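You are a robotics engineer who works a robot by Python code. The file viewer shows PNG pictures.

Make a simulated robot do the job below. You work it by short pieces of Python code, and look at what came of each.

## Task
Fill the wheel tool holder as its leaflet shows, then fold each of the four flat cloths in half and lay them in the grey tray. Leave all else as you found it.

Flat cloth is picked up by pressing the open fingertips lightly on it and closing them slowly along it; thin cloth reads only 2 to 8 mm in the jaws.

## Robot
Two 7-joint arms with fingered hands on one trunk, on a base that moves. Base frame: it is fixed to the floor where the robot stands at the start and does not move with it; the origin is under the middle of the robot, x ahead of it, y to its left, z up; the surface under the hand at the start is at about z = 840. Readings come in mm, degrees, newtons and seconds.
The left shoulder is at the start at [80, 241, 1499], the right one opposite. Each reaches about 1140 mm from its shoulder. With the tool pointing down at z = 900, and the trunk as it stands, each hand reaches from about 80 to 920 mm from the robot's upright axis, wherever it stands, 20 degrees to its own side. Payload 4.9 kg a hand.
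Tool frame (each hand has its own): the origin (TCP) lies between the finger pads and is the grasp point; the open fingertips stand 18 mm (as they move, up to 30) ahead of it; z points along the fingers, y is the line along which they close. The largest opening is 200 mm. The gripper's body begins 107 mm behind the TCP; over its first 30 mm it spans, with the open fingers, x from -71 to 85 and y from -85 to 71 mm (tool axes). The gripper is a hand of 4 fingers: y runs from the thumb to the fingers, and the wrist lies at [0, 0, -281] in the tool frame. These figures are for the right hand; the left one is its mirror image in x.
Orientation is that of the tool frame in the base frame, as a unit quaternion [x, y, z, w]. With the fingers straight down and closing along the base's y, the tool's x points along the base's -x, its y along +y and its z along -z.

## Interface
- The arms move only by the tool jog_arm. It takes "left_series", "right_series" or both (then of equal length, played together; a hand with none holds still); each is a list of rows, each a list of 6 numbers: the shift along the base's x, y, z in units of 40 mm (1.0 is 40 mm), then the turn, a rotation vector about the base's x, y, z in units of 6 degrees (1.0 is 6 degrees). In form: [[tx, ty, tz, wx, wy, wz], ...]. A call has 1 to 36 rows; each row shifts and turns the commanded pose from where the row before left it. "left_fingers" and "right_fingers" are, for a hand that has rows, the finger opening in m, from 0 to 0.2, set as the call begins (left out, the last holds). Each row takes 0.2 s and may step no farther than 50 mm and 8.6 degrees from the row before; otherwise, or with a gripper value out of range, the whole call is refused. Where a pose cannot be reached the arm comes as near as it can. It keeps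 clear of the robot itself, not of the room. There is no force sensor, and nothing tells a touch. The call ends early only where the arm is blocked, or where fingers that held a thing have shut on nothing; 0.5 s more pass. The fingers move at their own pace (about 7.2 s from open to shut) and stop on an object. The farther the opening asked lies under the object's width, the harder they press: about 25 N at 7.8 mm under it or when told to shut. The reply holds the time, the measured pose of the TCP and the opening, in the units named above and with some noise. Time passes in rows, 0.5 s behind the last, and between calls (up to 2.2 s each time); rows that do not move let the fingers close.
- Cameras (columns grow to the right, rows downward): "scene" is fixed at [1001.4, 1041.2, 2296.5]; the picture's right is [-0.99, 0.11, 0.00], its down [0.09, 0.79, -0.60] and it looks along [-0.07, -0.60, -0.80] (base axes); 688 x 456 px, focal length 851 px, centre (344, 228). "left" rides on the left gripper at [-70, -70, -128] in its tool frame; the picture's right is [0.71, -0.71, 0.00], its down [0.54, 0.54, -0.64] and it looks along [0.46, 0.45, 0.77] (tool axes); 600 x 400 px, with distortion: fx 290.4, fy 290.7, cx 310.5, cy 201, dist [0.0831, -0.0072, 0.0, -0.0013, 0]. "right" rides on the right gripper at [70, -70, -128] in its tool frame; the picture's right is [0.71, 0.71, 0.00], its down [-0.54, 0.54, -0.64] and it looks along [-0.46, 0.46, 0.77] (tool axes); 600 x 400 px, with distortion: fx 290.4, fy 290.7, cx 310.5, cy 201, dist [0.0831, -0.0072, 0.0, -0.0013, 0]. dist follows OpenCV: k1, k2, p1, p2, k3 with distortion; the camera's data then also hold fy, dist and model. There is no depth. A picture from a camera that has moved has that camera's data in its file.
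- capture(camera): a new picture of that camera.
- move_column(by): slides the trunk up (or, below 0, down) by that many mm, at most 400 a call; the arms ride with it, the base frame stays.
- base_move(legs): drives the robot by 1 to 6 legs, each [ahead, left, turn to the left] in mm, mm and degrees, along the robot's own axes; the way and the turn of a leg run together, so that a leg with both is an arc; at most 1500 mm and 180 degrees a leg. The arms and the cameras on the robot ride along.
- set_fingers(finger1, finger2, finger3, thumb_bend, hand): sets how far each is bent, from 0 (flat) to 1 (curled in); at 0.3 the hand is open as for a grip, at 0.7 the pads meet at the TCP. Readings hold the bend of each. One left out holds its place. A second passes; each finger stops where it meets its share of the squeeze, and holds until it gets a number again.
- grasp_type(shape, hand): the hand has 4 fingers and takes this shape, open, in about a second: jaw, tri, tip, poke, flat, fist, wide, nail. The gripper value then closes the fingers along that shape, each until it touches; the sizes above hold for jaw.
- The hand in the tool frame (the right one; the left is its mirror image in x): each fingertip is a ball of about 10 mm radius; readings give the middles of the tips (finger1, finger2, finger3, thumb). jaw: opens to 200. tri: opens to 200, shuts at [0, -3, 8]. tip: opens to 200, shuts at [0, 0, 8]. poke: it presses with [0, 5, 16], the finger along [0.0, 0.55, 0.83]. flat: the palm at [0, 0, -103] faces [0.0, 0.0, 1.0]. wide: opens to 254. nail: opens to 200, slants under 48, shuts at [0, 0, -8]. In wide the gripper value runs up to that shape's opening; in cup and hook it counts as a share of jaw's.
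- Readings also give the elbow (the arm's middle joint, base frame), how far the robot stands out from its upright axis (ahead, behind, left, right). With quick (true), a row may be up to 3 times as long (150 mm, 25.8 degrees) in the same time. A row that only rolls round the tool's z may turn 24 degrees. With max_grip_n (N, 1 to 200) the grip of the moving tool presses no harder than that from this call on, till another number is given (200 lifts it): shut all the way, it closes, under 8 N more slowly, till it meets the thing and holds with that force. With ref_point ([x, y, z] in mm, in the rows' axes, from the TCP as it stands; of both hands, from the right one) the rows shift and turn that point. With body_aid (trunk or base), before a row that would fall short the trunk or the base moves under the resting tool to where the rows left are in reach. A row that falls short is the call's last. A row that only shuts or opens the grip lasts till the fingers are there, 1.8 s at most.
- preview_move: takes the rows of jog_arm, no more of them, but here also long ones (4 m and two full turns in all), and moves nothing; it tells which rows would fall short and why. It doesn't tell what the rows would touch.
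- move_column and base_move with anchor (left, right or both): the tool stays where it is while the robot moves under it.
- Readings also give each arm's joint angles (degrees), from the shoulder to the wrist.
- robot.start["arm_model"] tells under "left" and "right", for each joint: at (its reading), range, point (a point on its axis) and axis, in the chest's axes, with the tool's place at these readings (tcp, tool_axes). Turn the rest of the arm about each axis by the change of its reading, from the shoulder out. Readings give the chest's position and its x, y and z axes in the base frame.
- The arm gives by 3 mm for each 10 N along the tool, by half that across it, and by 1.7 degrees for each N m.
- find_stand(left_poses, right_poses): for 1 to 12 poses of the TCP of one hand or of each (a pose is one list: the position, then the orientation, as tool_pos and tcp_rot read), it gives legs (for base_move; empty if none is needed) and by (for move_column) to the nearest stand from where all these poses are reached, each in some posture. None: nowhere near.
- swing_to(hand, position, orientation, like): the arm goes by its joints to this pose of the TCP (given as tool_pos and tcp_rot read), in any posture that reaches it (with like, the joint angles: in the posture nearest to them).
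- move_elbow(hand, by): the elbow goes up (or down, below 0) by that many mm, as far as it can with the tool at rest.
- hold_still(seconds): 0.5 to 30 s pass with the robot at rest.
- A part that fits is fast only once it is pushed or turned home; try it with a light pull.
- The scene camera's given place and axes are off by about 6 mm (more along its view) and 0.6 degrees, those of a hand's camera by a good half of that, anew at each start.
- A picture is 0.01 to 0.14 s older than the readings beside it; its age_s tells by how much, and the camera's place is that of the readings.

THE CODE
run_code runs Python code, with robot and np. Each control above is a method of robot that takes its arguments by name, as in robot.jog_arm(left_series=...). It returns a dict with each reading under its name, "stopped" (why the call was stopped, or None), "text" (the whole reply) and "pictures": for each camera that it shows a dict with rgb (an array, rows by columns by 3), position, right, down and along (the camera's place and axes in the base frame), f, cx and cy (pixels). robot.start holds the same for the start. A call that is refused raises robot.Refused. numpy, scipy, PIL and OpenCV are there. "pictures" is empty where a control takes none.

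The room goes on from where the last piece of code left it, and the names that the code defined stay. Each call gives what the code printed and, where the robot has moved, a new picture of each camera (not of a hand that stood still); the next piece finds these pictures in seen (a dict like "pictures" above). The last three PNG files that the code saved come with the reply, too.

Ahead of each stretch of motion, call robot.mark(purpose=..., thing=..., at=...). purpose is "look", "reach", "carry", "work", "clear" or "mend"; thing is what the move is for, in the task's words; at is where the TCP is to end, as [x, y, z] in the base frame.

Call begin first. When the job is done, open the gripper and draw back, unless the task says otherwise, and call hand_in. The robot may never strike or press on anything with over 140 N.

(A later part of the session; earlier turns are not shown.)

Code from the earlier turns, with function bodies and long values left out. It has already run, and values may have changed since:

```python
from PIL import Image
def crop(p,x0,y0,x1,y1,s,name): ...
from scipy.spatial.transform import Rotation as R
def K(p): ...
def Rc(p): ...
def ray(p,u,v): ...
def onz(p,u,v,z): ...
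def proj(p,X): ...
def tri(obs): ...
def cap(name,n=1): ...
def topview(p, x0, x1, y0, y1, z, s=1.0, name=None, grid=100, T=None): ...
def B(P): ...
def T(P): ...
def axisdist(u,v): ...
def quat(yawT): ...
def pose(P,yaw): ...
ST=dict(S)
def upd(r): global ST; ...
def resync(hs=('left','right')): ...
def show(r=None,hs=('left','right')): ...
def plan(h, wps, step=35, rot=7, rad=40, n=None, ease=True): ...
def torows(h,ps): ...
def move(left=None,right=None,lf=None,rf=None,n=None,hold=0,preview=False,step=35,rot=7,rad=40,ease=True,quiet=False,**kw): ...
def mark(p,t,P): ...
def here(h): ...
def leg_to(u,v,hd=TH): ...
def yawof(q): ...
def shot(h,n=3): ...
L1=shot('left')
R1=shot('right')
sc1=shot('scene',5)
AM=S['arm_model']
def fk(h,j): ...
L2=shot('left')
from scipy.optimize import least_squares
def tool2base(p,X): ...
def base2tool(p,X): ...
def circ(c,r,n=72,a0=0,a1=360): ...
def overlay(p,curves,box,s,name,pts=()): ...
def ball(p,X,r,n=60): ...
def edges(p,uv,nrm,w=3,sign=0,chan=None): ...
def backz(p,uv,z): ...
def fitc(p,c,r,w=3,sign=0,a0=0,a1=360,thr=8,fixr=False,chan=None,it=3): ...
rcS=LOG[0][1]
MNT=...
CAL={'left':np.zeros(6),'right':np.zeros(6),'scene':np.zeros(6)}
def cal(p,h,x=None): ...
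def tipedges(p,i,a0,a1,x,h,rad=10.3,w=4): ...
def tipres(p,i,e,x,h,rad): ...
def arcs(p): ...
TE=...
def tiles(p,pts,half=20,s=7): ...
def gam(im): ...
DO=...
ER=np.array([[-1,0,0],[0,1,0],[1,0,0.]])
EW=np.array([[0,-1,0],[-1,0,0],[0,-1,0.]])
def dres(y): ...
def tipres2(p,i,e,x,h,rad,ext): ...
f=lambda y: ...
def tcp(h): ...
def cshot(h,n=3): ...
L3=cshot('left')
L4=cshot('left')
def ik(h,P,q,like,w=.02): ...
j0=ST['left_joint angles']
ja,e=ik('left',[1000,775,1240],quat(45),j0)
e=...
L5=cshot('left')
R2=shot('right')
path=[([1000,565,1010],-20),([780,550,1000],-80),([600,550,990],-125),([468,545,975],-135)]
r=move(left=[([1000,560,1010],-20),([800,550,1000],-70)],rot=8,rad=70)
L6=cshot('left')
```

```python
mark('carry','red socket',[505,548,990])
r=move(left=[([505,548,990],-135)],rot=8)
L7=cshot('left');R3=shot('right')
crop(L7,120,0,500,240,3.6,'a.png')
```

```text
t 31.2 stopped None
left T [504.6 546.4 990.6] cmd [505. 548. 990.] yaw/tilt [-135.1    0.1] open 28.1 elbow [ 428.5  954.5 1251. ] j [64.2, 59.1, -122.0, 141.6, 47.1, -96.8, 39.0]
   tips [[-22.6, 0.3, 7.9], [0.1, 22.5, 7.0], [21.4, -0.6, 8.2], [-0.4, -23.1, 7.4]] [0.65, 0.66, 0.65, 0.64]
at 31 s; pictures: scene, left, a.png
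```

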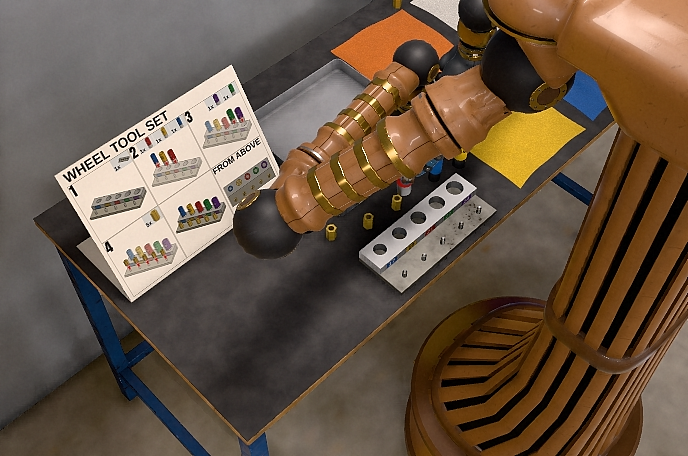

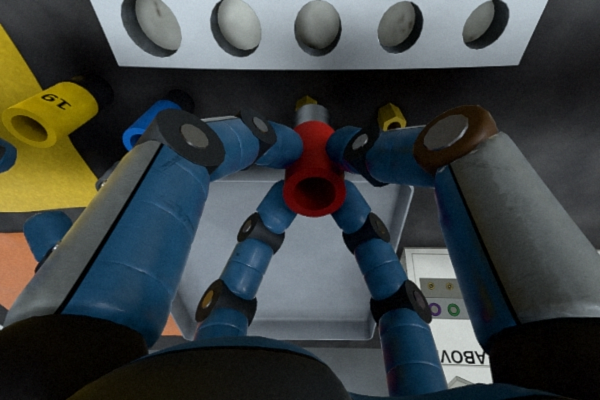

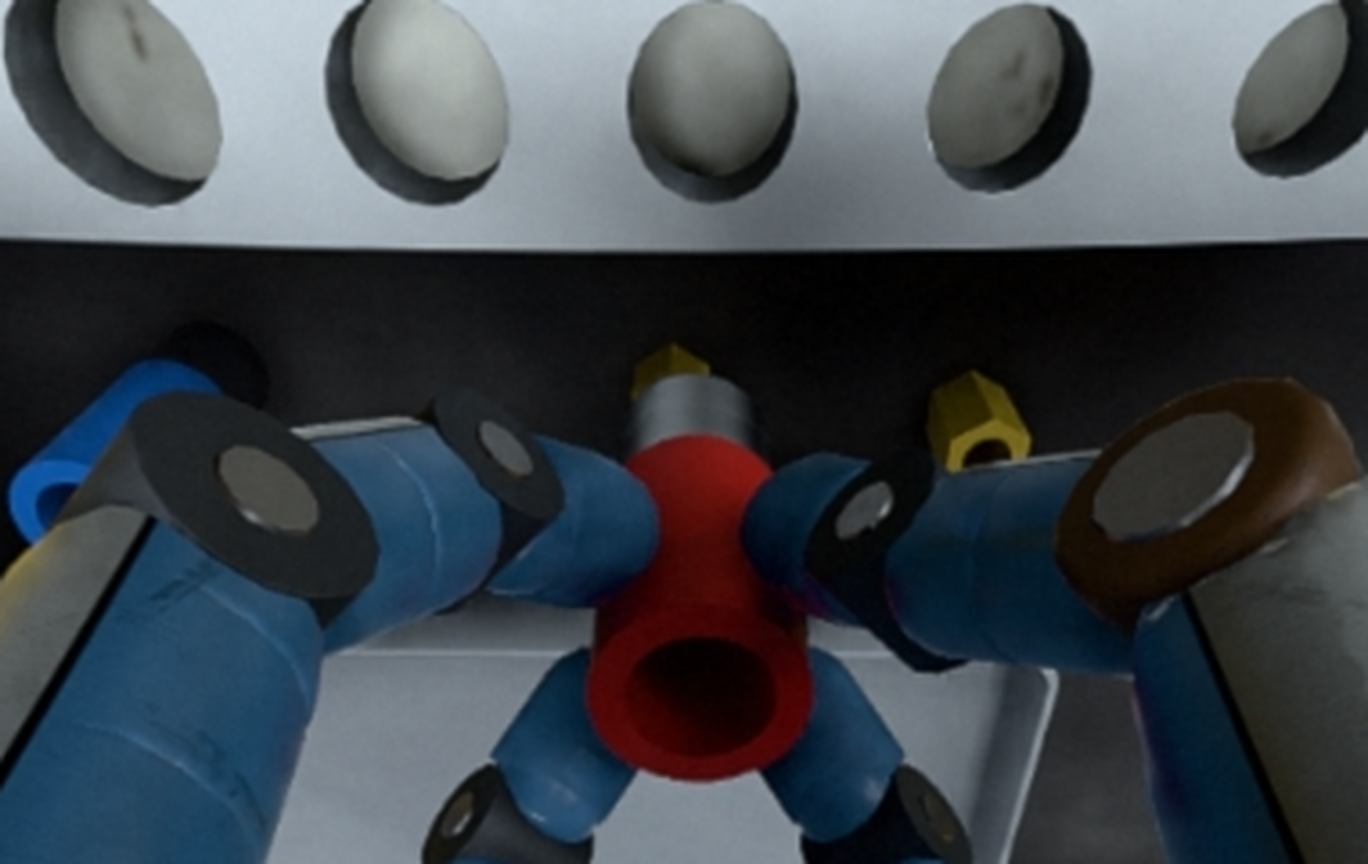

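```python
q1=cal(L1,'left')
H7=[(152,24),(236,27),(317.5,27.5),(400,27),(486,23)]
for z in (862,866,870):
    print('z',z)
    for uv in H7:
        c,r_,e,m=fitc(L7,T(onz(L7,*uv,z)),16.5,w=4,sign=1,thr=6,a0=-100,a1=100);print('  ',c,round(r_,2),len(e),round(m,2))
    for uv in [(343.6,266.2),(439,266)]:
        c,r_,e,m=fitc(q1,T(onz(q1,*uv,z)),16.5,w=2,sign=1,thr=6);print('  L1',c,round(r_,2),len(e),round(m,2))
print(T(onz(L7,118,66,866)),T(onz(L7,520,65,866)))
```

```text
z 862
   [456.3 428.6 862. ] 18.37 44 0.22
   [456.1 487.9 862. ] 18.54 90 0.07
   [455.8 548.6 862. ] 17.68 90 0.06
   [455.6 609.6 862. ] 16.23 90 0.08
   [455.4 670.6 862. ] 14.99 90 0.05
  L1 [436.1 662.3 862. ] 13.68 80 0.14
  L1 [436.3 423.  862. ] 18.62 89 0.15
z 866
   [456.  430.6 866. ] 17.93 32 0.13
   [455.3 488.8 866. ] 18.25 90 0.07
   [455.1 548.6 866. ] 17.4 90 0.06
   [454.9 608.6 866. ] 15.98 90 0.08
   [454.6 668.6 866. ] 14.75 90 0.05
  L1 [441.4 663.  866. ] 13.56 80 0.14
  L1 [441.6 425.8 866. ] 18.46 90 0.15
z 870
   [455.8 434.4 870. ] 15.73 41 0.15
   [454.6 489.6 870. ] 17.96 90 0.07
   [454.3 548.5 870. ] 17.12 90 0.06
   [454.1 607.6 870. ] 15.72 90 0.08
   [453.9 666.6 870. ] 14.51 90 0.05
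  L1 [446.6 663.7 870. ] 13.44 80 0.14
  L1 [446.8 428.5 870. ] 18.3 90 0.15
[483.2 393.3 866. ] [481.7 705.8 866. ]
at 31 s; pictures: none, as the robot has not moved
```

```python
PIC={'L1':(L1,'left'),'L2':(L2,'left'),'L3':(L3['raw'],'left'),'L7':(L7['raw'],'left'),'R0':(rcS,'right'),'R1':(R1,'right'),'R2':(R2,'right'),'R3':(R3,'right'),'sc':(sc1,'scene')}
PT={'h17':[453.3,664.2,875],'h19':[453.3,606.3,875],'h21':[453.4,548.5,875],'h22':[453.5,490.7,875],'h24':[453.6,432.6,875],
    'red':[1000.6,775.5,918.5]}
RAD={'h17':14.2,'h19':15.4,'h21':16.8,'h22':17.5,'h24':18.5,'red':16.1,'blue':13.5,'yellow':15,'green':17,'purple':18,'n1':5.5,'n2':5.5,'n3':5.5,'n5':5.5}
OBS={}
def P_(k): return cal(*PIC[k])
def addc(k,name,uv=None,w=3,sign=0,z=None,**kw):
    q=P_(k)
    z=PT[name][2] if z is None else z
    c0=PT[name] if uv is None else T(onz(q,*uv,z))
    c,r_,e,m=fitc(q,c0,RAD[name],w=w,sign=sign,**kw)
    OBS[k,name]=proj(q,B(c))[0]
    PT.setdefault(name,list(c))
    print(k,name,c,round(r_,2),len(e),round(m,2),OBS[k,name]);return e
for n_,uv in zip(['h22','h21','h19','h17'],H7[1:]): addc('L7',n_,None,sign=1,thr=6,a0=-100,a1=100)
addc('L7','h24',None,sign=1,thr=6,a0=-120,a1=60)
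addc('L1','h17',(343.6,266.2),2,1);addc('L1','h24',(439,266),2,1)
addc('L1','red');addc('L2','red');addc('L3','red',thr=5)
for n_,uv in zip(['h17','h19','h21','h22','h24'],[(379.5,248.8),(399,232.6),(418,217),(436.5,202),(454.3,187.3)]): addc('sc',n_,uv,2,1)
crop(R3,200,70,460,370,4.5,'a.png');crop(L1,250,170,500,300,5,'b.png')
```

```text
L7 h22 [453.7 490.8 875. ] 17.59 90 0.07 [235.7  28.6]
L7 h21 [453.4 548.4 875. ] 16.77 90 0.05 [317.4  29.3]
L7 h19 [453.2 606.3 875. ] 15.4 90 0.08 [399.6  28.2]
L7 h17 [453.  664.1 875. ] 14.22 90 0.05 [484.7  25.2]
L7 h24 [454.2 432.9 875. ] 18.82 90 0.06 [151.6  26.4]
L1 h17 [453.2 664.5 875. ] 13.3 80 0.14 [343.3 265.7]
L1 h24 [453.4 432.  875. ] 18.1 90 0.15 [438.8 266.2]
L1 red [1000.6  775.   918.5] 16.29 39 0.04 [281.3  -3. ]
L2 red [1000.5  775.3  918.5] 16.17 90 0.06 [307.1 118.7]
L3 red [1000.6  775.6  918.5] 16.11 84 0.05 [313.4 194.6]
sc h17 [467.8 667.6 875. ] 14.18 86 0.14 [379.5 248.8]
sc h19 [467.9 609.3 875. ] 15.39 79 0.17 [399.  232.8]
sc h21 [467.8 551.2 875. ] 16.61 86 0.16 [417.9 217.3]
sc h22 [467.9 492.9 875. ] 17.38 81 0.17 [436.3 202.1]
sc h24 [468.1 434.7 875. ] 18.87 76 0.15 [454.2 187.4]
at 31 s; pictures: a.png, b.png
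```

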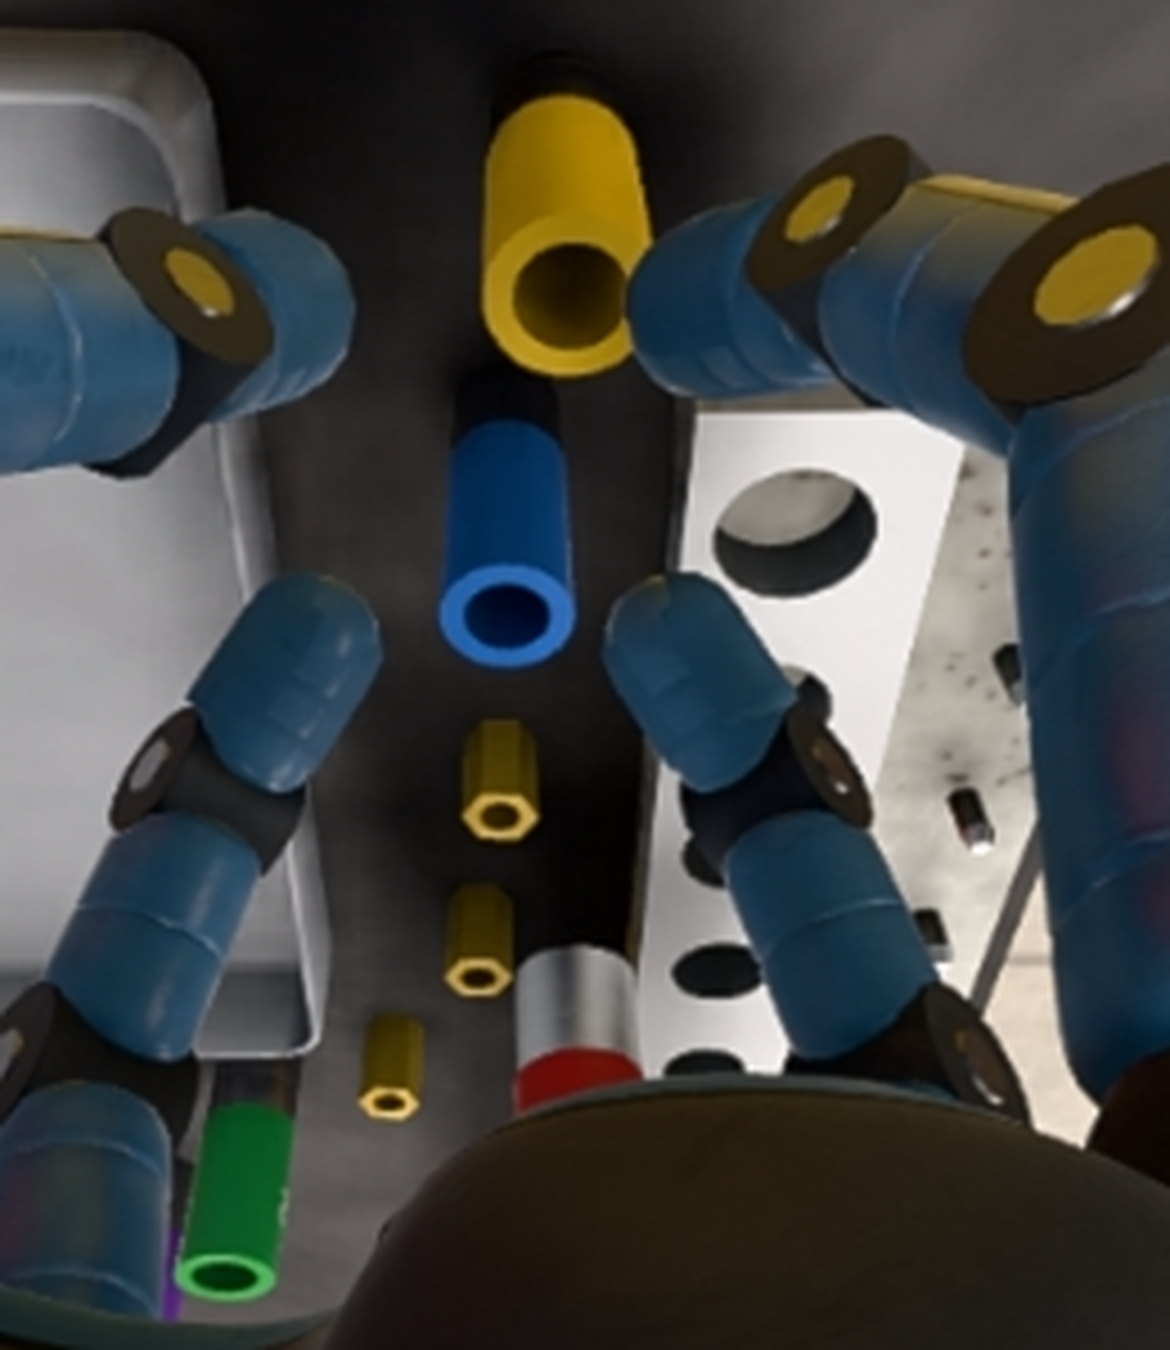

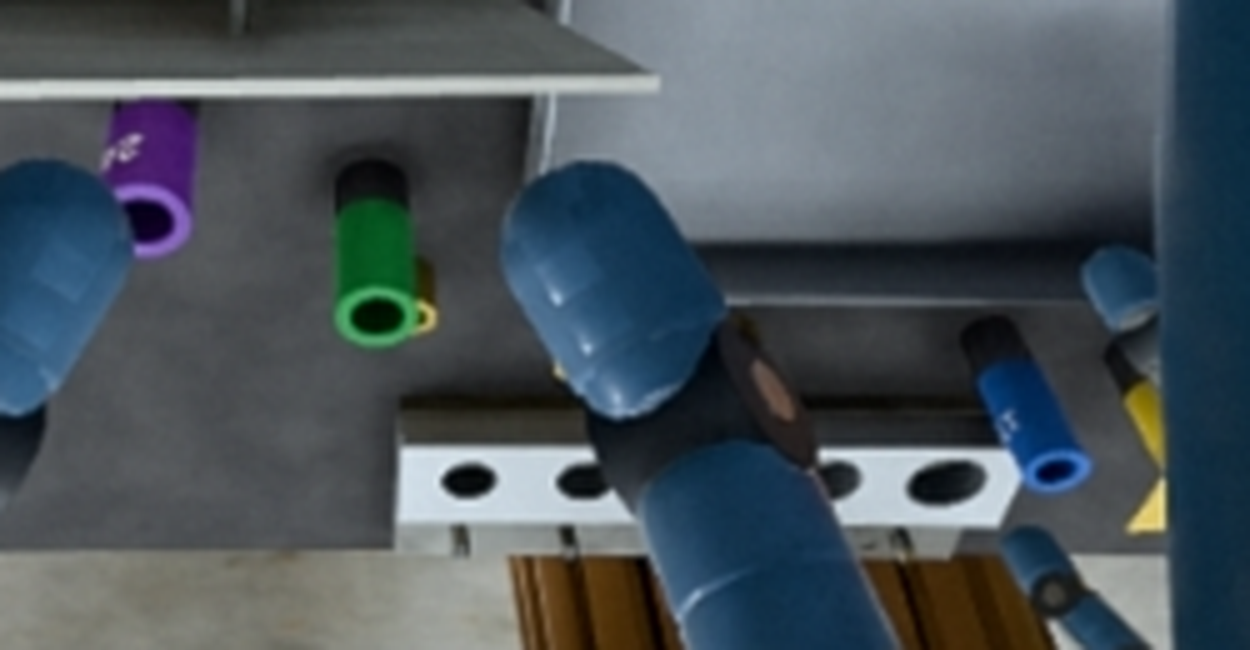

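```python
def z5(x,y,x0,y0,s): return (x0+x/s-.5,y0+y/s-.5)
a=lambda x,y:z5(x,y,200,70,4.5); b=lambda x,y:z5(x,y,250,170,5)
addc('R3','yellow',a(568,295),z=918.5,thr=6);addc('R3','blue',a(507,615),z=918.5);addc('R3','h24',a(795,532),sign=1)
addc('R3','green',a(226,1276),z=918.5,w=2)
addc('R3','h19',a(722,970),sign=1,w=2)
for n_,uv in (('n1',a(501,816)),('n2',a(478,976)),('n3',a(390,1102))): addc('R3',n_,uv,w=1.5,sign=1,z=869)
addc('L1','green',b(377,315),w=2);addc('L1','blue',b(1056,468),w=2);addc('L1','purple',b(147,219),z=918.5,w=2)
addc('L1','n5',(343,30.5),w=2,sign=1,z=869);addc('L3','n5',(417,196),w=2,sign=1,z=869)
addc('R0','blue',(420.5,192.5));addc('R1','blue',(416.5,196));addc('R1','yellow',(472,113));addc('R0','h22',(446,224),sign=1);addc('R1','h22',(442.5,226),sign=1);addc('R1','h24',(466,184),sign=1)
for n_,uv in (('n1',(369.5,245.5)),('n2',(350.8,283.8)),('n3',(319.7,312))): addc('R1',n_,uv,w=1.5,sign=1)
for n_,uv in (('blue',(437,153.8)),('yellow',(462.3,139.3)),('green',(306,203)),('purple',(256,214))): addc('sc',n_,uv,w=1.5)
for n_,uv in (('n1',(396.8,198)),('n2',(368,216.5)),('n3',(331.3,227.8))): addc('sc',n_,uv,w=1.5,sign=1)
D=[(241,131),(382,116),(234,240),(382,240),(162,125),(443,131),(203,303),(417,305)]
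t=tiles(R3,D,30,5)
Image.fromarray(gam(np.vstack([np.hstack(t[i:i+4]) for i in range(0,8,4)]))).save('a.png');print(R3['tips'])
```

```text
R3 yellow [513.6 350.7 918.5] 14.42 58 0.06 [326.3 135.8]
R3 blue [523.6 419.8 918.5] 13.35 88 0.07 [312.2 206.7]
R3 h24 [457.7 432.8 875. ] 18.4 90 0.07 [376.  188.7]
R3 green [616.  710.8 918.5] 16.63 56 0.11 [249.4 353.5]
R3 h19 [456.3 603.4 875. ] 14.71 69 0.11 [359.6 285.5]
R3 n1 [524.9 538.  869. ] 5.76 90 0.14 [310.7 251. ]
R3 n2 [531.7 616.4 869. ] 5.63 90 0.09 [305.8 286.9]
R3 n3 [564.1 692.1 869. ] 5.46 90 0.13 [286.  314.7]
L1 green [616.4 715.7 918.5] 17.06 48 0.16 [325.  232.9]
L1 blue [519.4 418.3 918.5] 13.95 32 0.13 [460.6 263.9]
L1 purple [669.5 806.5 918.5] 18.49 57 0.13 [277.9 213.7]
L1 n5 [959.1 699.  869. ] 5.72 90 0.09 [342.9  30.9]
L3 n5 [959.3 699.4 869. ] 5.92 90 0.05 [416.8 195.9]
R0 blue [526.  420.  918.5] 13.32 80 0.07 [420.8 193. ]
R1 blue [525.7 419.8 918.5] 13.35 80 0.11 [416.5 196.2]
R1 yellow [515.8 350.9 918.5] 14.47 68 0.05 [470.2 114.7]
R0 h22 [459.3 489.8 875. ] 16.98 90 0.09 [446.  224.4]
R1 h22 [459.3 489.5 875. ] 16.98 90 0.08 [443.1 226. ]
R1 h24 [459.8 432.9 875. ] 18.41 59 0.08 [467.2 183.9]
R1 n1 [526.7 537.8 869. ] 5.64 90 0.09 [369.5 246.3]
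R1 n2 [533.4 615.8 869. ] 5.6 90 0.08 [350.9 284. ]
R1 n3 [565.6 691.4 869. ] 5.39 81 0.12 [319.9 312. ]
sc blue [536.5 419.8 918.5] 14.08 50 0.14 [436.9 153.5]
sc yellow [527.5 352.  918.5] 11.57 57 0.79 [460.6 139.5]
sc green [634.2 717.5 918.5] 17.11 75 0.13 [305.6 203.7]
sc purple [687.9 808.3 918.5] 18.45 71 0.15 [255.4 213.4]
sc n1 [538.7 541.1 869. ] 6.03 90 0.12 [396.6 197.8]
sc n2 [546.3 621.2 869. ] 5.76 90 0.11 [368.  216.4]
sc n3 [580.2 698.4 869. ] 6.0 90 0.1 [330.7 227.8]
[[ 36.8   0.5   8.4]
 [ -0.3  37.    7.8]
 [-37.   -0.3   7.5]
 [  0.5 -38.1   7.6]]
at 31 s; pictures: a.png
```

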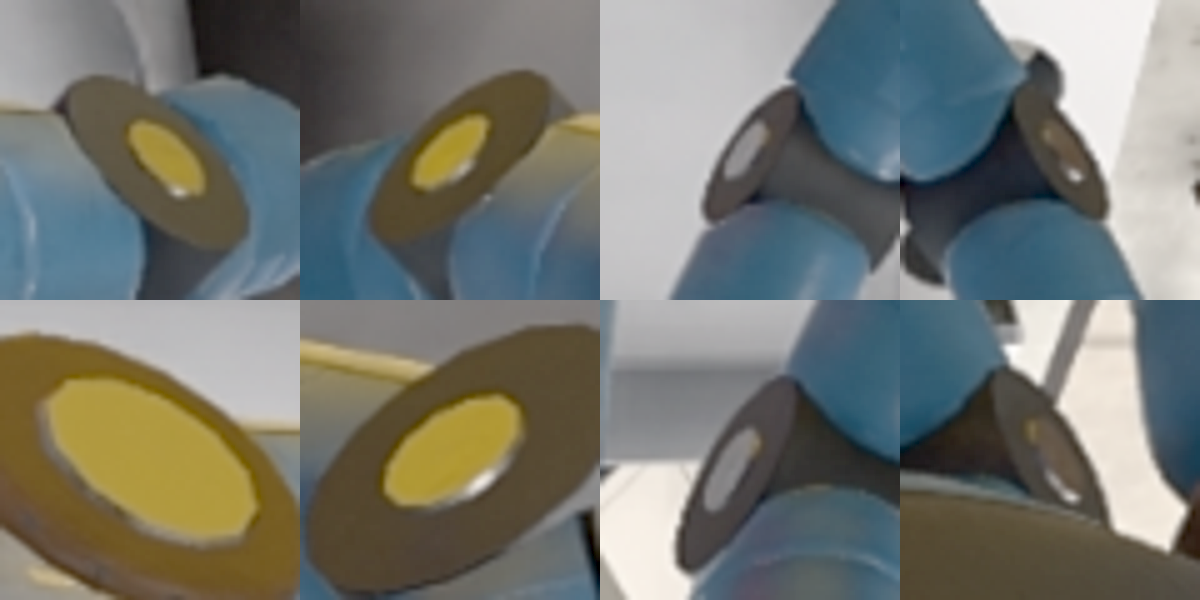

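```python
del OBS['sc','yellow']; OBS['sc','yellow']=np.array([461.9,138.9])
DO2=[(L2,'left',DO[0][1],DO[0][2]),(L1,'left',DO[1][1],DO[1][2]),(R3,'right',[(381.9,116.1),(383.5,240.1),(232.9,239.5)],[(443.1,130.5),(417.1,306.9),(198.9,308.1)])]
TE2=[(p,i,e,'left') for p,i,e in TE]
for p in (R3,R1):
    TE2+=[(p,i,tipedges(p,i,a0,a1,np.array([0,1,5,0,0,0.]),'right',10.3,3),'right') for i,a0,a1 in arcs(p)]
FP=np.array([10.86,-1.63,10.31,10.89,58.,.9,-10.84,0,73.24,.59,-48.33,-.17])
def fingres(C,fp):
    out=[]
    for p,h,d,m in DO2:
        mm=np.array([1,1,1]) if h=='left' else np.array([-1,1,1]);er=ER*mm;ew=EW*mm
        q=cal(p,h,C[h]);rr=np.array([p['tips'][i]@er[i] for i in range(3)])-39.4
        for j,ob in enumerate((d,m)):
            a_,b_,c_,d_=fp[4+4*j:8+4*j]
            X=er*(a_+b_*rr)[:,None]+ew*fp[2+j]+np.outer(c_+d_*rr,[0,0,1])
            out.append((proj(q,tool2base(q,X))-ob).ravel()/.7)
    out+=[tipres2(p,i,e[::2],C[h],h,fp[0],fp[1])*.2 for p,i,e,h in TE2 if len(e)>2]
    return np.concatenate(out+[[fp[1]/2]])
DP={}
def BA(verbose=True):
    global FP
    names=sorted({n for k,n in OBS});ks=sorted({k for k,n in OBS if PIC[k][1]!='scene'})
    def un(y):
        C={'left':y[:6],'right':y[6:12],'scene':y[12:18]};fp=y[18:30]
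        return C,fp,dict(zip(names,y[30:30+3*len(names)].reshape(-1,3))),dict(zip(ks,y[30+3*len(names):].reshape(-1,6)))
    def ores(y):
        C,fp,P,D=un(y);Q={k:cal(PIC[k][0],PIC[k][1],C[PIC[k][1]]+D.get(k,0)) for k in {k for k,n in OBS}}
        return np.array([proj(Q[k],B(P[n]))[0]-uv for (k,n),uv in OBS.items()])
    def f(y):
        C,fp,P,D=un(y)
        pr=[C['left']/[3,3,5,.3,.3,.3],C['right']/[3,3,5,.3,.3,.3],C['scene']/[6,6,12,.6,.6,.6]]+[d/[.4,.4,.4,.04,.04,.04] for d in D.values()]
        for g in (['h17','h19','h21','h22','h24'],['red','blue','yellow','green','purple'],['n1','n2','n3','n4','n5'],['p1','p2','p3','p4','p5']):
            z=np.array([P[n][2] for n in g if n in P])
            if len(z): pr.append((z-z.mean())/.15)
        for g in (['h17','h19','h21','h22','h24'],['p1','p2','p3','p4','p5']):
            if all(n in P for n in g): pr.append(np.diff([P[n][:2] for n in g],2,axis=0).ravel()/.1)
        return np.concatenate([ores(y).ravel()/.3,fingres(C,fp)]+pr)
    y0=np.r_[CAL['left'],CAL['right'],CAL['scene'],FP,np.ravel([PT[n] for n in names]),np.zeros(6*len(ks))]
    s=least_squares(f,y0,loss='soft_l1',max_nfev=25,x_scale='jac');C,fp,P,D=un(s.x)
    CAL.update({k:v.copy() for k,v in C.items()});FP=fp.copy();PT.update({k:v.copy() for k,v in P.items()});DP.update(D)
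    if verbose:
        for k in C: print(k,C[k].round(2).tolist())
        print(fp.round(2).tolist())
        for n in names: print(n,P[n])
        o=ores(s.x);print('rms',o.std(),[(k,v) for k,v in zip(OBS,o) if np.abs(v).max()>.5])
import time;t0=time.time();BA();print(time.time()-t0)
```

```text
left [-1.79, 1.37, 6.72, -0.21, -0.04, -0.22]
right [1.25, 1.69, -5.66, 0.17, -0.01, 0.07]
scene [1.93, -0.24, 10.91, -0.27, 0.34, -0.38]
[10.76, -1.37, 10.13, 10.89, 58.16, 0.87, -10.4, -0.04, 73.02, 0.59, -48.36, -0.16]
blue [522.2 420.4 918.8]
green [617.  716.3 918.8]
h17 [453.5 664.9 874.5]
h19 [453.8 607.1 874.5]
h21 [454.1 549.2 874.5]
h22 [454.4 491.4 874.5]
h24 [454.8 433.5 874.5]
n1 [523.7 540.1 868.8]
n2 [530.8 619.6 868.8]
n3 [563.8 696.3 868.8]
n5 [959.2 699.5 868.8]
purple [669.9 806.8 918.8]
red [1000.7  775.5  918.8]
yellow [511.9 349.9 918.8]
rms 0.07423493418846276 []
9.736222505569458
at 31 s; pictures: none, as the robot has not moved
```

```python
q=cal(L7,'left');tp=T(q['tp']);print(tp)
zb=tp[2]-72.3
c,r_,e,m=fitc(q,[tp[0],tp[1],zb],15,w=3,a0=125,a1=235,thr=5);print('foot',c-tp,r_,len(e),m)
c1,r1,e1,m=fitc(q,[tp[0],tp[1],tp[2]+7.7],16.1,w=3,thr=4);print('top',c1-tp,r1,len(e1),m)
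qr=cal(R3,'right')
c2,r2,e2,m=fitc(qr,[tp[0],tp[1],zb],15,w=3,a0=190,a1=350,thr=5);print('footR',c2-tp,r2,len(e2),m)
Image.fromarray(np.hstack([gam(overlay(q,[e,e1],(270,90,360,230),8,None)),overlay(qr,[e2],(285,230,375,370),8,None)])).save('a.png')
move(left=[([454,549,960],-135),([454,549,922],-135)],preview=True)
```

```text
[502.4 545.8 990.6]
foot [  0.1  -0.8 -72.3] 14.06949084882746 76 0.07191891170164588
top [1.1 0.1 7.7] 16.19585283038136 80 0.09127748312614514
footR [  1.6   2.1 -72.3] 15.803549455658988 76 0.14454031139809054
5 every row is in reach
left fingertips at the last pose, as now bent (base frame): [[688.0, -17.0, 915.0], [708.0, -42.0, 916.0], [733.0, -23.0, 915.0], [714.0, 3.0, 916.0]]
at 31 s; pictures: scene, a.png
```

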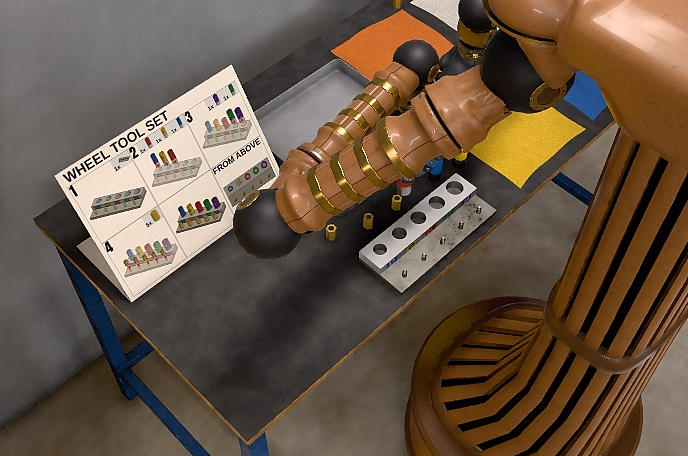

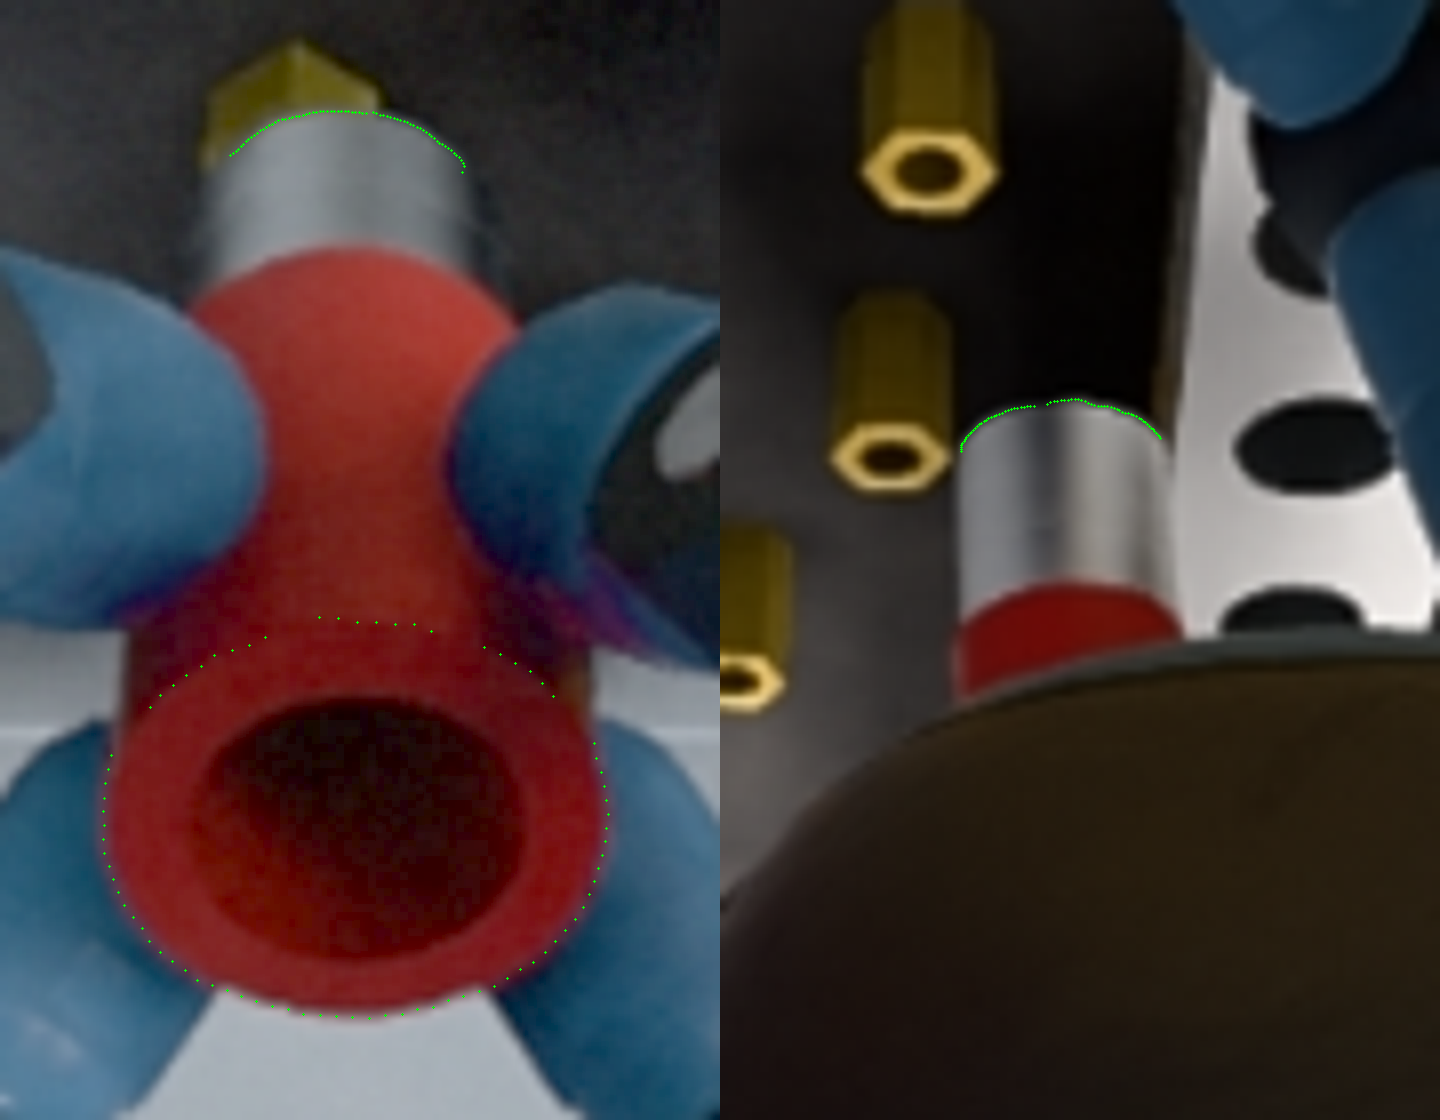

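```python
for p in (L3,L4,L5,L6,L7):
    p=p['raw'];print(base2tool(p,p['position']).round(2).tolist())
for p in (R2,R3): print(base2tool(p,p['position']).round(2).tolist())
print(T(cal(seen['left'],'left')['tp']) if 'left' in seen else seen.keys(), tcp('left'), tcp('right'), T(ST['right_tool_pos']))
```

```text
[-68.82, -69.36, -128.38]
[-68.7, -69.33, -128.23]
[-69.03, -69.45, -128.17]
[-69.83, -70.91, -128.42]
[-70.91, -70.38, -128.27]
[69.57, -69.86, -128.02]
[69.55, -70.12, -127.89]
[502.4 545.8 990.6] [502.4 545.8 990.6] [525.  348.4 985.7] [524.9 348.5 985.6]
at 31 s; pictures: none, as the robot has not moved
```

```python
MNT['left']=(np.array([-69.8,-69.8,-128.]),MNT['left'][1]);MNT['right']=(np.array([69.8,-69.8,-128.]),MNT['right'][1])
BA()
def foot(q,dz,rr,side,span=55,w=3,thr=5):
    tp=T(q['tp']);cp=T(q['position']);a=np.degrees(np.arctan2(cp[1]-tp[1],cp[0]-tp[0]))
    c,r_,e,m=fitc(q,[tp[0],tp[1],tp[2]-dz],rr,w=w,a0=a-span,a1=a+span,thr=thr,fixr=True);return c-tp,e,m
q=cal(L7,'left');print(T(q['tp']),foot(q,72.3,15.5,0)[::2])
tp=T(q['tp']);qr=cal(R3,'right')
c2,r2,e2,m=fitc(qr,[tp[0],tp[1],tp[2]-72.3],15,w=3,a0=190,a1=350,thr=5);print('footR',c2-tp,r2,len(e2),m)
print(here('left')-tp)
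```

```text
left [-1.62, 2.5, 6.41, -0.16, -0.02, -0.23]
right [1.21, 1.64, -6.22, 0.13, -0.02, 0.09]
scene [1.6, -0.1, 11.66, -0.24, 0.36, -0.39]
[10.74, -1.52, 10.16, 10.9, 58.38, 0.88, -10.61, -0.03, 73.31, 0.6, -48.69, -0.16]
blue [522.4 420.  919.7]
green [617.1 715.9 919.6]
h17 [453.8 664.6 875.4]
h19 [454.  606.7 875.4]
h21 [454.3 548.9 875.4]
h22 [454.7 491.1 875.4]
h24 [455.  433.2 875.4]
n1 [523.9 539.8 869.7]
n2 [531.  619.2 869.7]
n3 [564.  695.9 869.7]
n5 [958.9 699.3 869.7]
purple [669.8 806.4 919.7]
red [1000.3  775.3  919.7]
yellow [512.1 349.6 919.7]
rms 0.06665265061052204 []
[503.4 546.  990.9] (array([  1.4,  -0.8, -72.3]), 0.09108907782448483)
footR [  0.7   2.3 -72.3] 15.826004313016474 76 0.1440448562159311
[ 1.6  2.  -0.9]
at 31 s; pictures: none, as the robot has not moved
```

```python
q=cal(L7,'left')
for n_ in ('h21','h19','h22'):
  for z in (848,850,852):
    c,r_,e,m=fitc(q,[*PT[n_][:2],z],RAD[n_],w=3,sign=-1,a0=-50,a1=50,thr=6,fixr=True);print(n_,z,c-PT[n_],len(e),round(m,2))
def aim(h,P):  # command that brings the camera-derived TCP to P
    return np.array(P,float)+here(h)-tcp(h)
g=aim('left',[453.2,549.7,952])
mark('carry','red socket',g)
r=move(left=[(g+[0,0,14],-135),(g,-135)],step=15,hold=1)
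L8=cshot('left');R4=cshot('right');print(T(L8['tp']))
fo,e,m=foot(L8,72,15.5,0);print(fo,T(L8['tp'])+fo)
Image.fromarray(np.hstack([gam(overlay(L8,[circ(PT['h21'],16.8)],(260,80,370,200),7,None)),overlay(R4,[circ(PT['h21'],16.8)],(310,200,420,320),7,None)])).save('a.png')
```

```text
h21 848 [  0.8   0.3 -27.4] 44 0.11
h21 850 [  0.5  -0.1 -25.4] 43 0.05
h21 852 [  0.1  -0.2 -23.4] 43 0.05
h19 848 [  1.2   1.2 -27.4] 80 0.07
h19 850 [  0.8   0.7 -25.4] 80 0.06
h19 852 [  0.3   0.2 -23.4] 81 0.06
h22 848 [  1.3  -1.7 -27.4] 82 0.08
h22 850 [  0.8  -1.3 -25.4] 81 0.08
h22 852 [  0.3  -0.9 -23.4] 81 0.08
t 33.3 stopped None
left T [454.7 550.8 951.4] cmd [454.8 551.7 951.1] yaw/tilt [-135.1    0.2] open 28.1 elbow [ 402.7  962.  1243. ] j [67.6, 58.8, -133.7, 142.7, 38.1, -93.1, 41.8]
   tips [[-22.6, 0.3, 7.9], [0.1, 22.5, 7.0], [21.4, -0.6, 8.2], [-0.4, -23.1, 7.4]] [0.65, 0.66, 0.65, 0.64]
[453.5 550.3 951.7]
[  1.2  -1.  -72. ] [454.7 549.3 879.7]
at 33 s; pictures: scene, left, a.png
```

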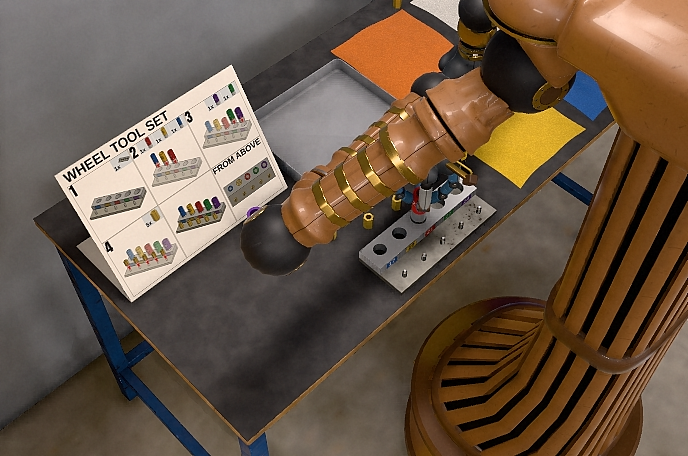

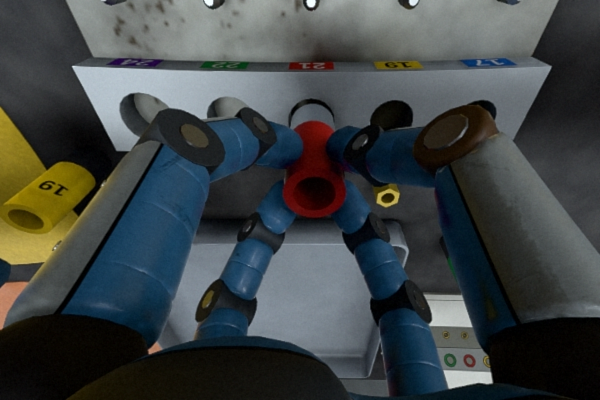

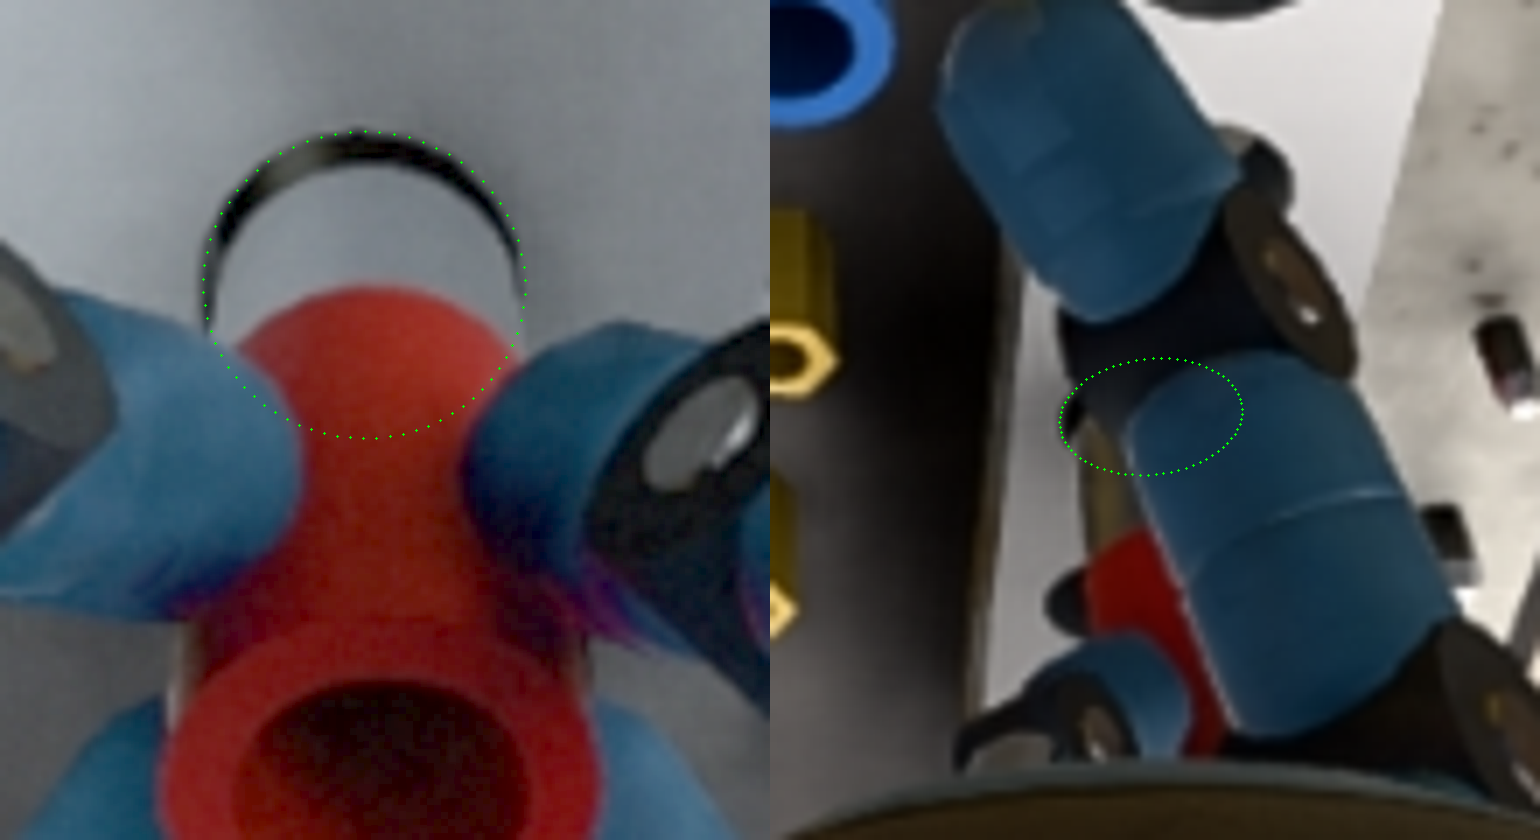

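```python
g=here('left')+[-.4,-.7,0]
mark('carry','red socket',[g[0],g[1],924.4])
r=move(left=[([g[0],g[1],948],-135),([g[0],g[1],924.4],-135)],step=6,rad=2)
L9=cshot('left');tp=T(L9['tp']);print(tp)
c1,r1,e1,m=fitc(L9,[tp[0],tp[1],tp[2]+8],16.1,w=3,thr=4);print('top',c1-tp,r1,len(e1),m)
c1,r1,e1,m=fitc(cal(L8,'left'),T(L8['tp'])+[0,0,8],16.1,w=3,thr=4);print('top before',c1-T(L8['tp']),r1,len(e1),m)
Image.fromarray(gam(overlay(L9,[circ(PT['h21'],16.8)],(260,80,370,230),7,None))).save('a.png')
```

```text
t 35.0 stopped None
left T [454.4 549.6 924.2] cmd [454.4 551.  924.4] yaw/tilt [-135.1    0.1] open 28.1 elbow [ 400.   960.3 1238. ] j [67.6, 58.1, -136.4, 139.7, 35.8, -90.2, 41.2]
   tips [[-22.6, 0.3, 7.9], [0.1, 22.5, 7.0], [21.4, -0.6, 8.2], [-0.4, -23.1, 7.4]] [0.65, 0.66, 0.65, 0.64]
[453.3 549.3 924.5]
top [1. 0. 8.] 16.27891438816372 78 0.10409680817438272
top before [1.1 0.  8. ] 16.307037194285268 82 0.08667928625590271
at 35 s; pictures: scene, left, a.png
```

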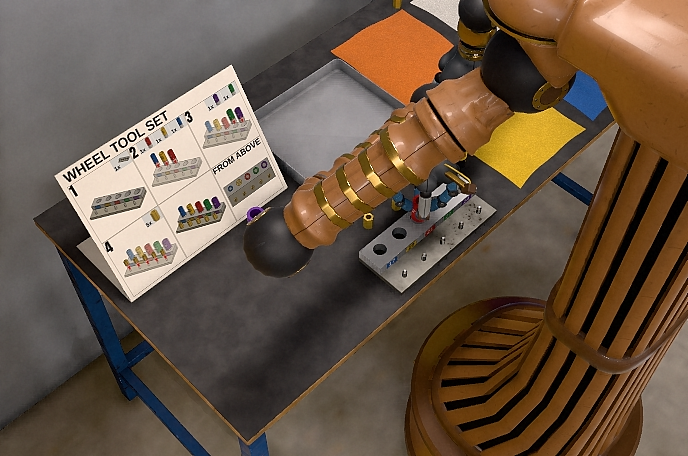

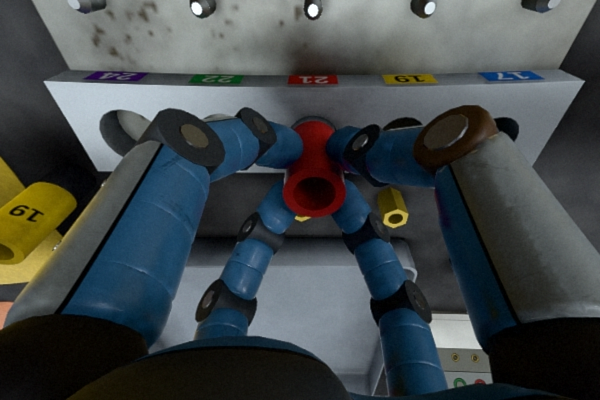

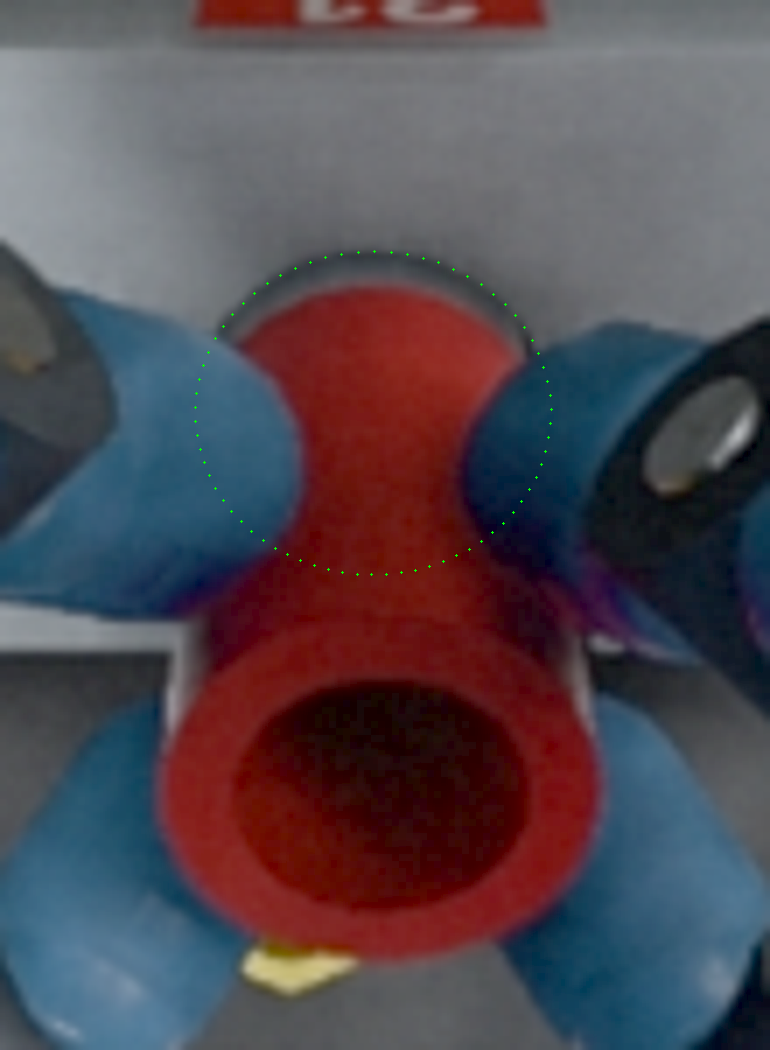

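```python
mark('clear','red socket',[454,550,965])
r=move(left=[(here('left'),-135)],lf=50,hold=2)
L10=cshot('left');tp=T(L10['tp']);print(tp)
for z in (930,932,934):
    c1,r1,e1,m=fitc(L10,T(onz(L10,314,194,z)),16.1*(1047-z)/115,w=4,thr=4);print('top',c1,r1,len(e1),m)
crop(L10,50,0,580,110,2.7,'a.png')
```

```text
t 36.6 stopped None
left T [454.1 549.9 924.6] cmd [454.4 551.  924.4] yaw/tilt [-135.1    0.1] open 49.2 elbow [ 399.2  960.9 1238. ] j [67.7, 58.2, -136.4, 139.7, 35.8, -90.2, 41.2]
   tips [[-35.0, 0.7, 7.5], [0.4, 34.6, 7.4], [34.2, -0.7, 7.8], [-0.1, -34.3, 7.9]] [0.6, 0.6, 0.6, 0.6]
[453.  549.6 924.9]
top [456.1 549.  930. ] 16.548294513229234 73 0.09811475249446744
top [454.5 549.  932. ] 16.272020145826005 73 0.09699029737155485
top [452.9 549.  934. ] 15.995745578167162 73 0.09585470911672545
at 37 s; pictures: scene, left, a.png
```

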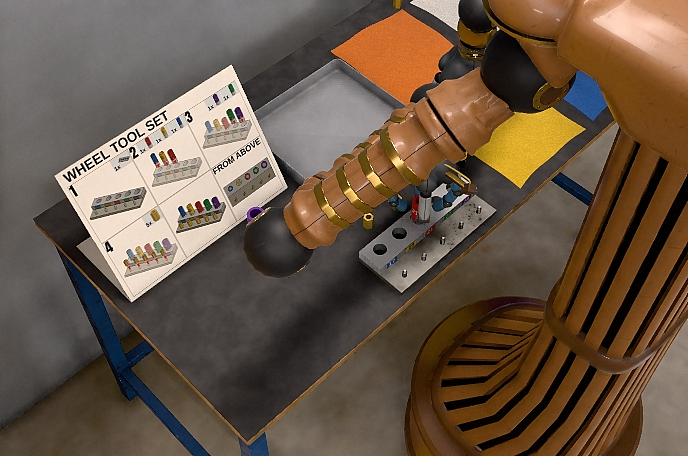

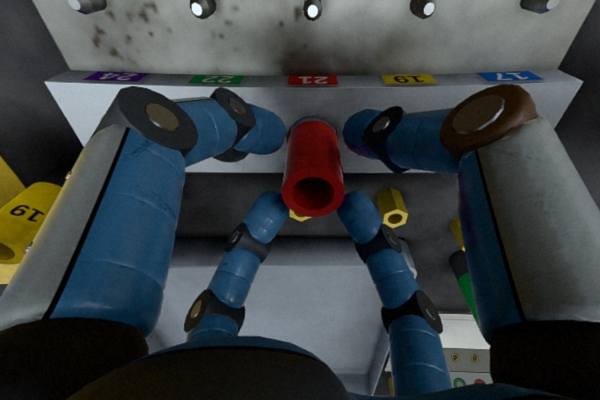

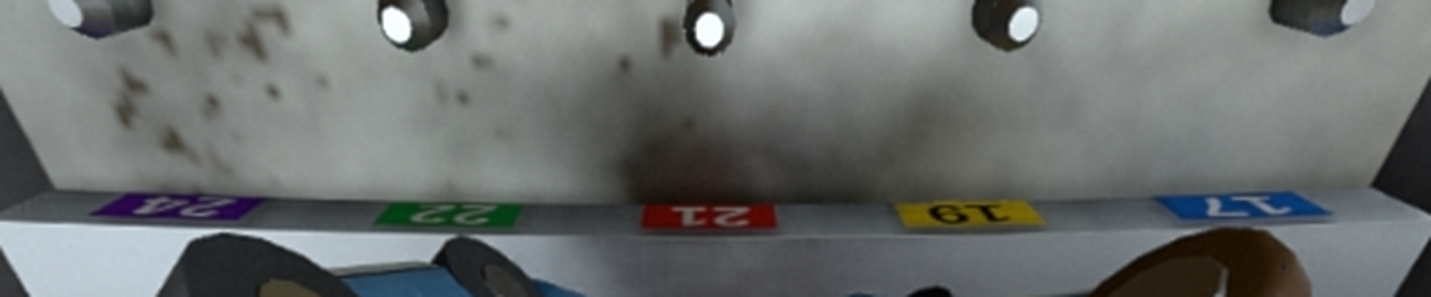

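```python
gy=aim('right',[512.1,349.6,911]);gp=aim('left',[669.8,806.4,985])
mark('reach','yellow socket',gy)
h=here('left')
r=move(left=[([h[0],h[1],966],-135),([520,630,985],-135),(gp,-135)],right=[(gy+[0,0,40],45),(gy,45)],lf=54,rf=44,rad=15,step=30)
R5=cshot('right');L11=cshot('left');tp=T(R5['tp']);print(tp)
c1,r1,e1,m=fitc(R5,[512.1,349.6,919.7],14.9,w=4,thr=4);print('top',c1,r1,len(e1),m)
c1,r1,e1,m=fitc(L11,PT['purple'],18.4,w=4,thr=4);print('purple',c1,r1,len(e1),m)
```

```text
t 40.7 stopped None
left T [671.4 807.  983.8] cmd [671.3 807.8 984.5] yaw/tilt [-135.1    0.3] open 53.1 elbow [ 354.6 1051.6 1384. ] j [79.1, 77.2, -113.5, 116.8, 67.4, -75.6, -1.4]
   tips [[-36.0, 0.3, 8.8], [0.0, 37.3, 8.4], [36.2, 0.6, 7.7], [-0.1, -36.7, 8.4]] [0.59, 0.59, 0.59, 0.59]
right T [512.5 348.8 911.2] cmd [513.2 349.2 910.7] yaw/tilt [45.   0.3] open 43.0 elbow [ 500.4  -66.1 1217. ] j [44.4, 53.8, -122.3, 127.3, 42.6, -90.9, -42.1]
   tips [[31.4, -0.5, 8.0], [-0.3, 30.7, 7.6], [-31.0, 0.4, 8.3], [-0.3, -31.5, 8.1]] [0.61, 0.61, 0.61, 0.61]
[512.4 348.8 911. ]
top [511.9 349.4 919.7] 14.71459292376185 84 0.051543413388762005
purple [670.1 806.6 919.7] 18.220093500324634 69 0.11422721240388256
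at 41 s; pictures: scene, right, left
```

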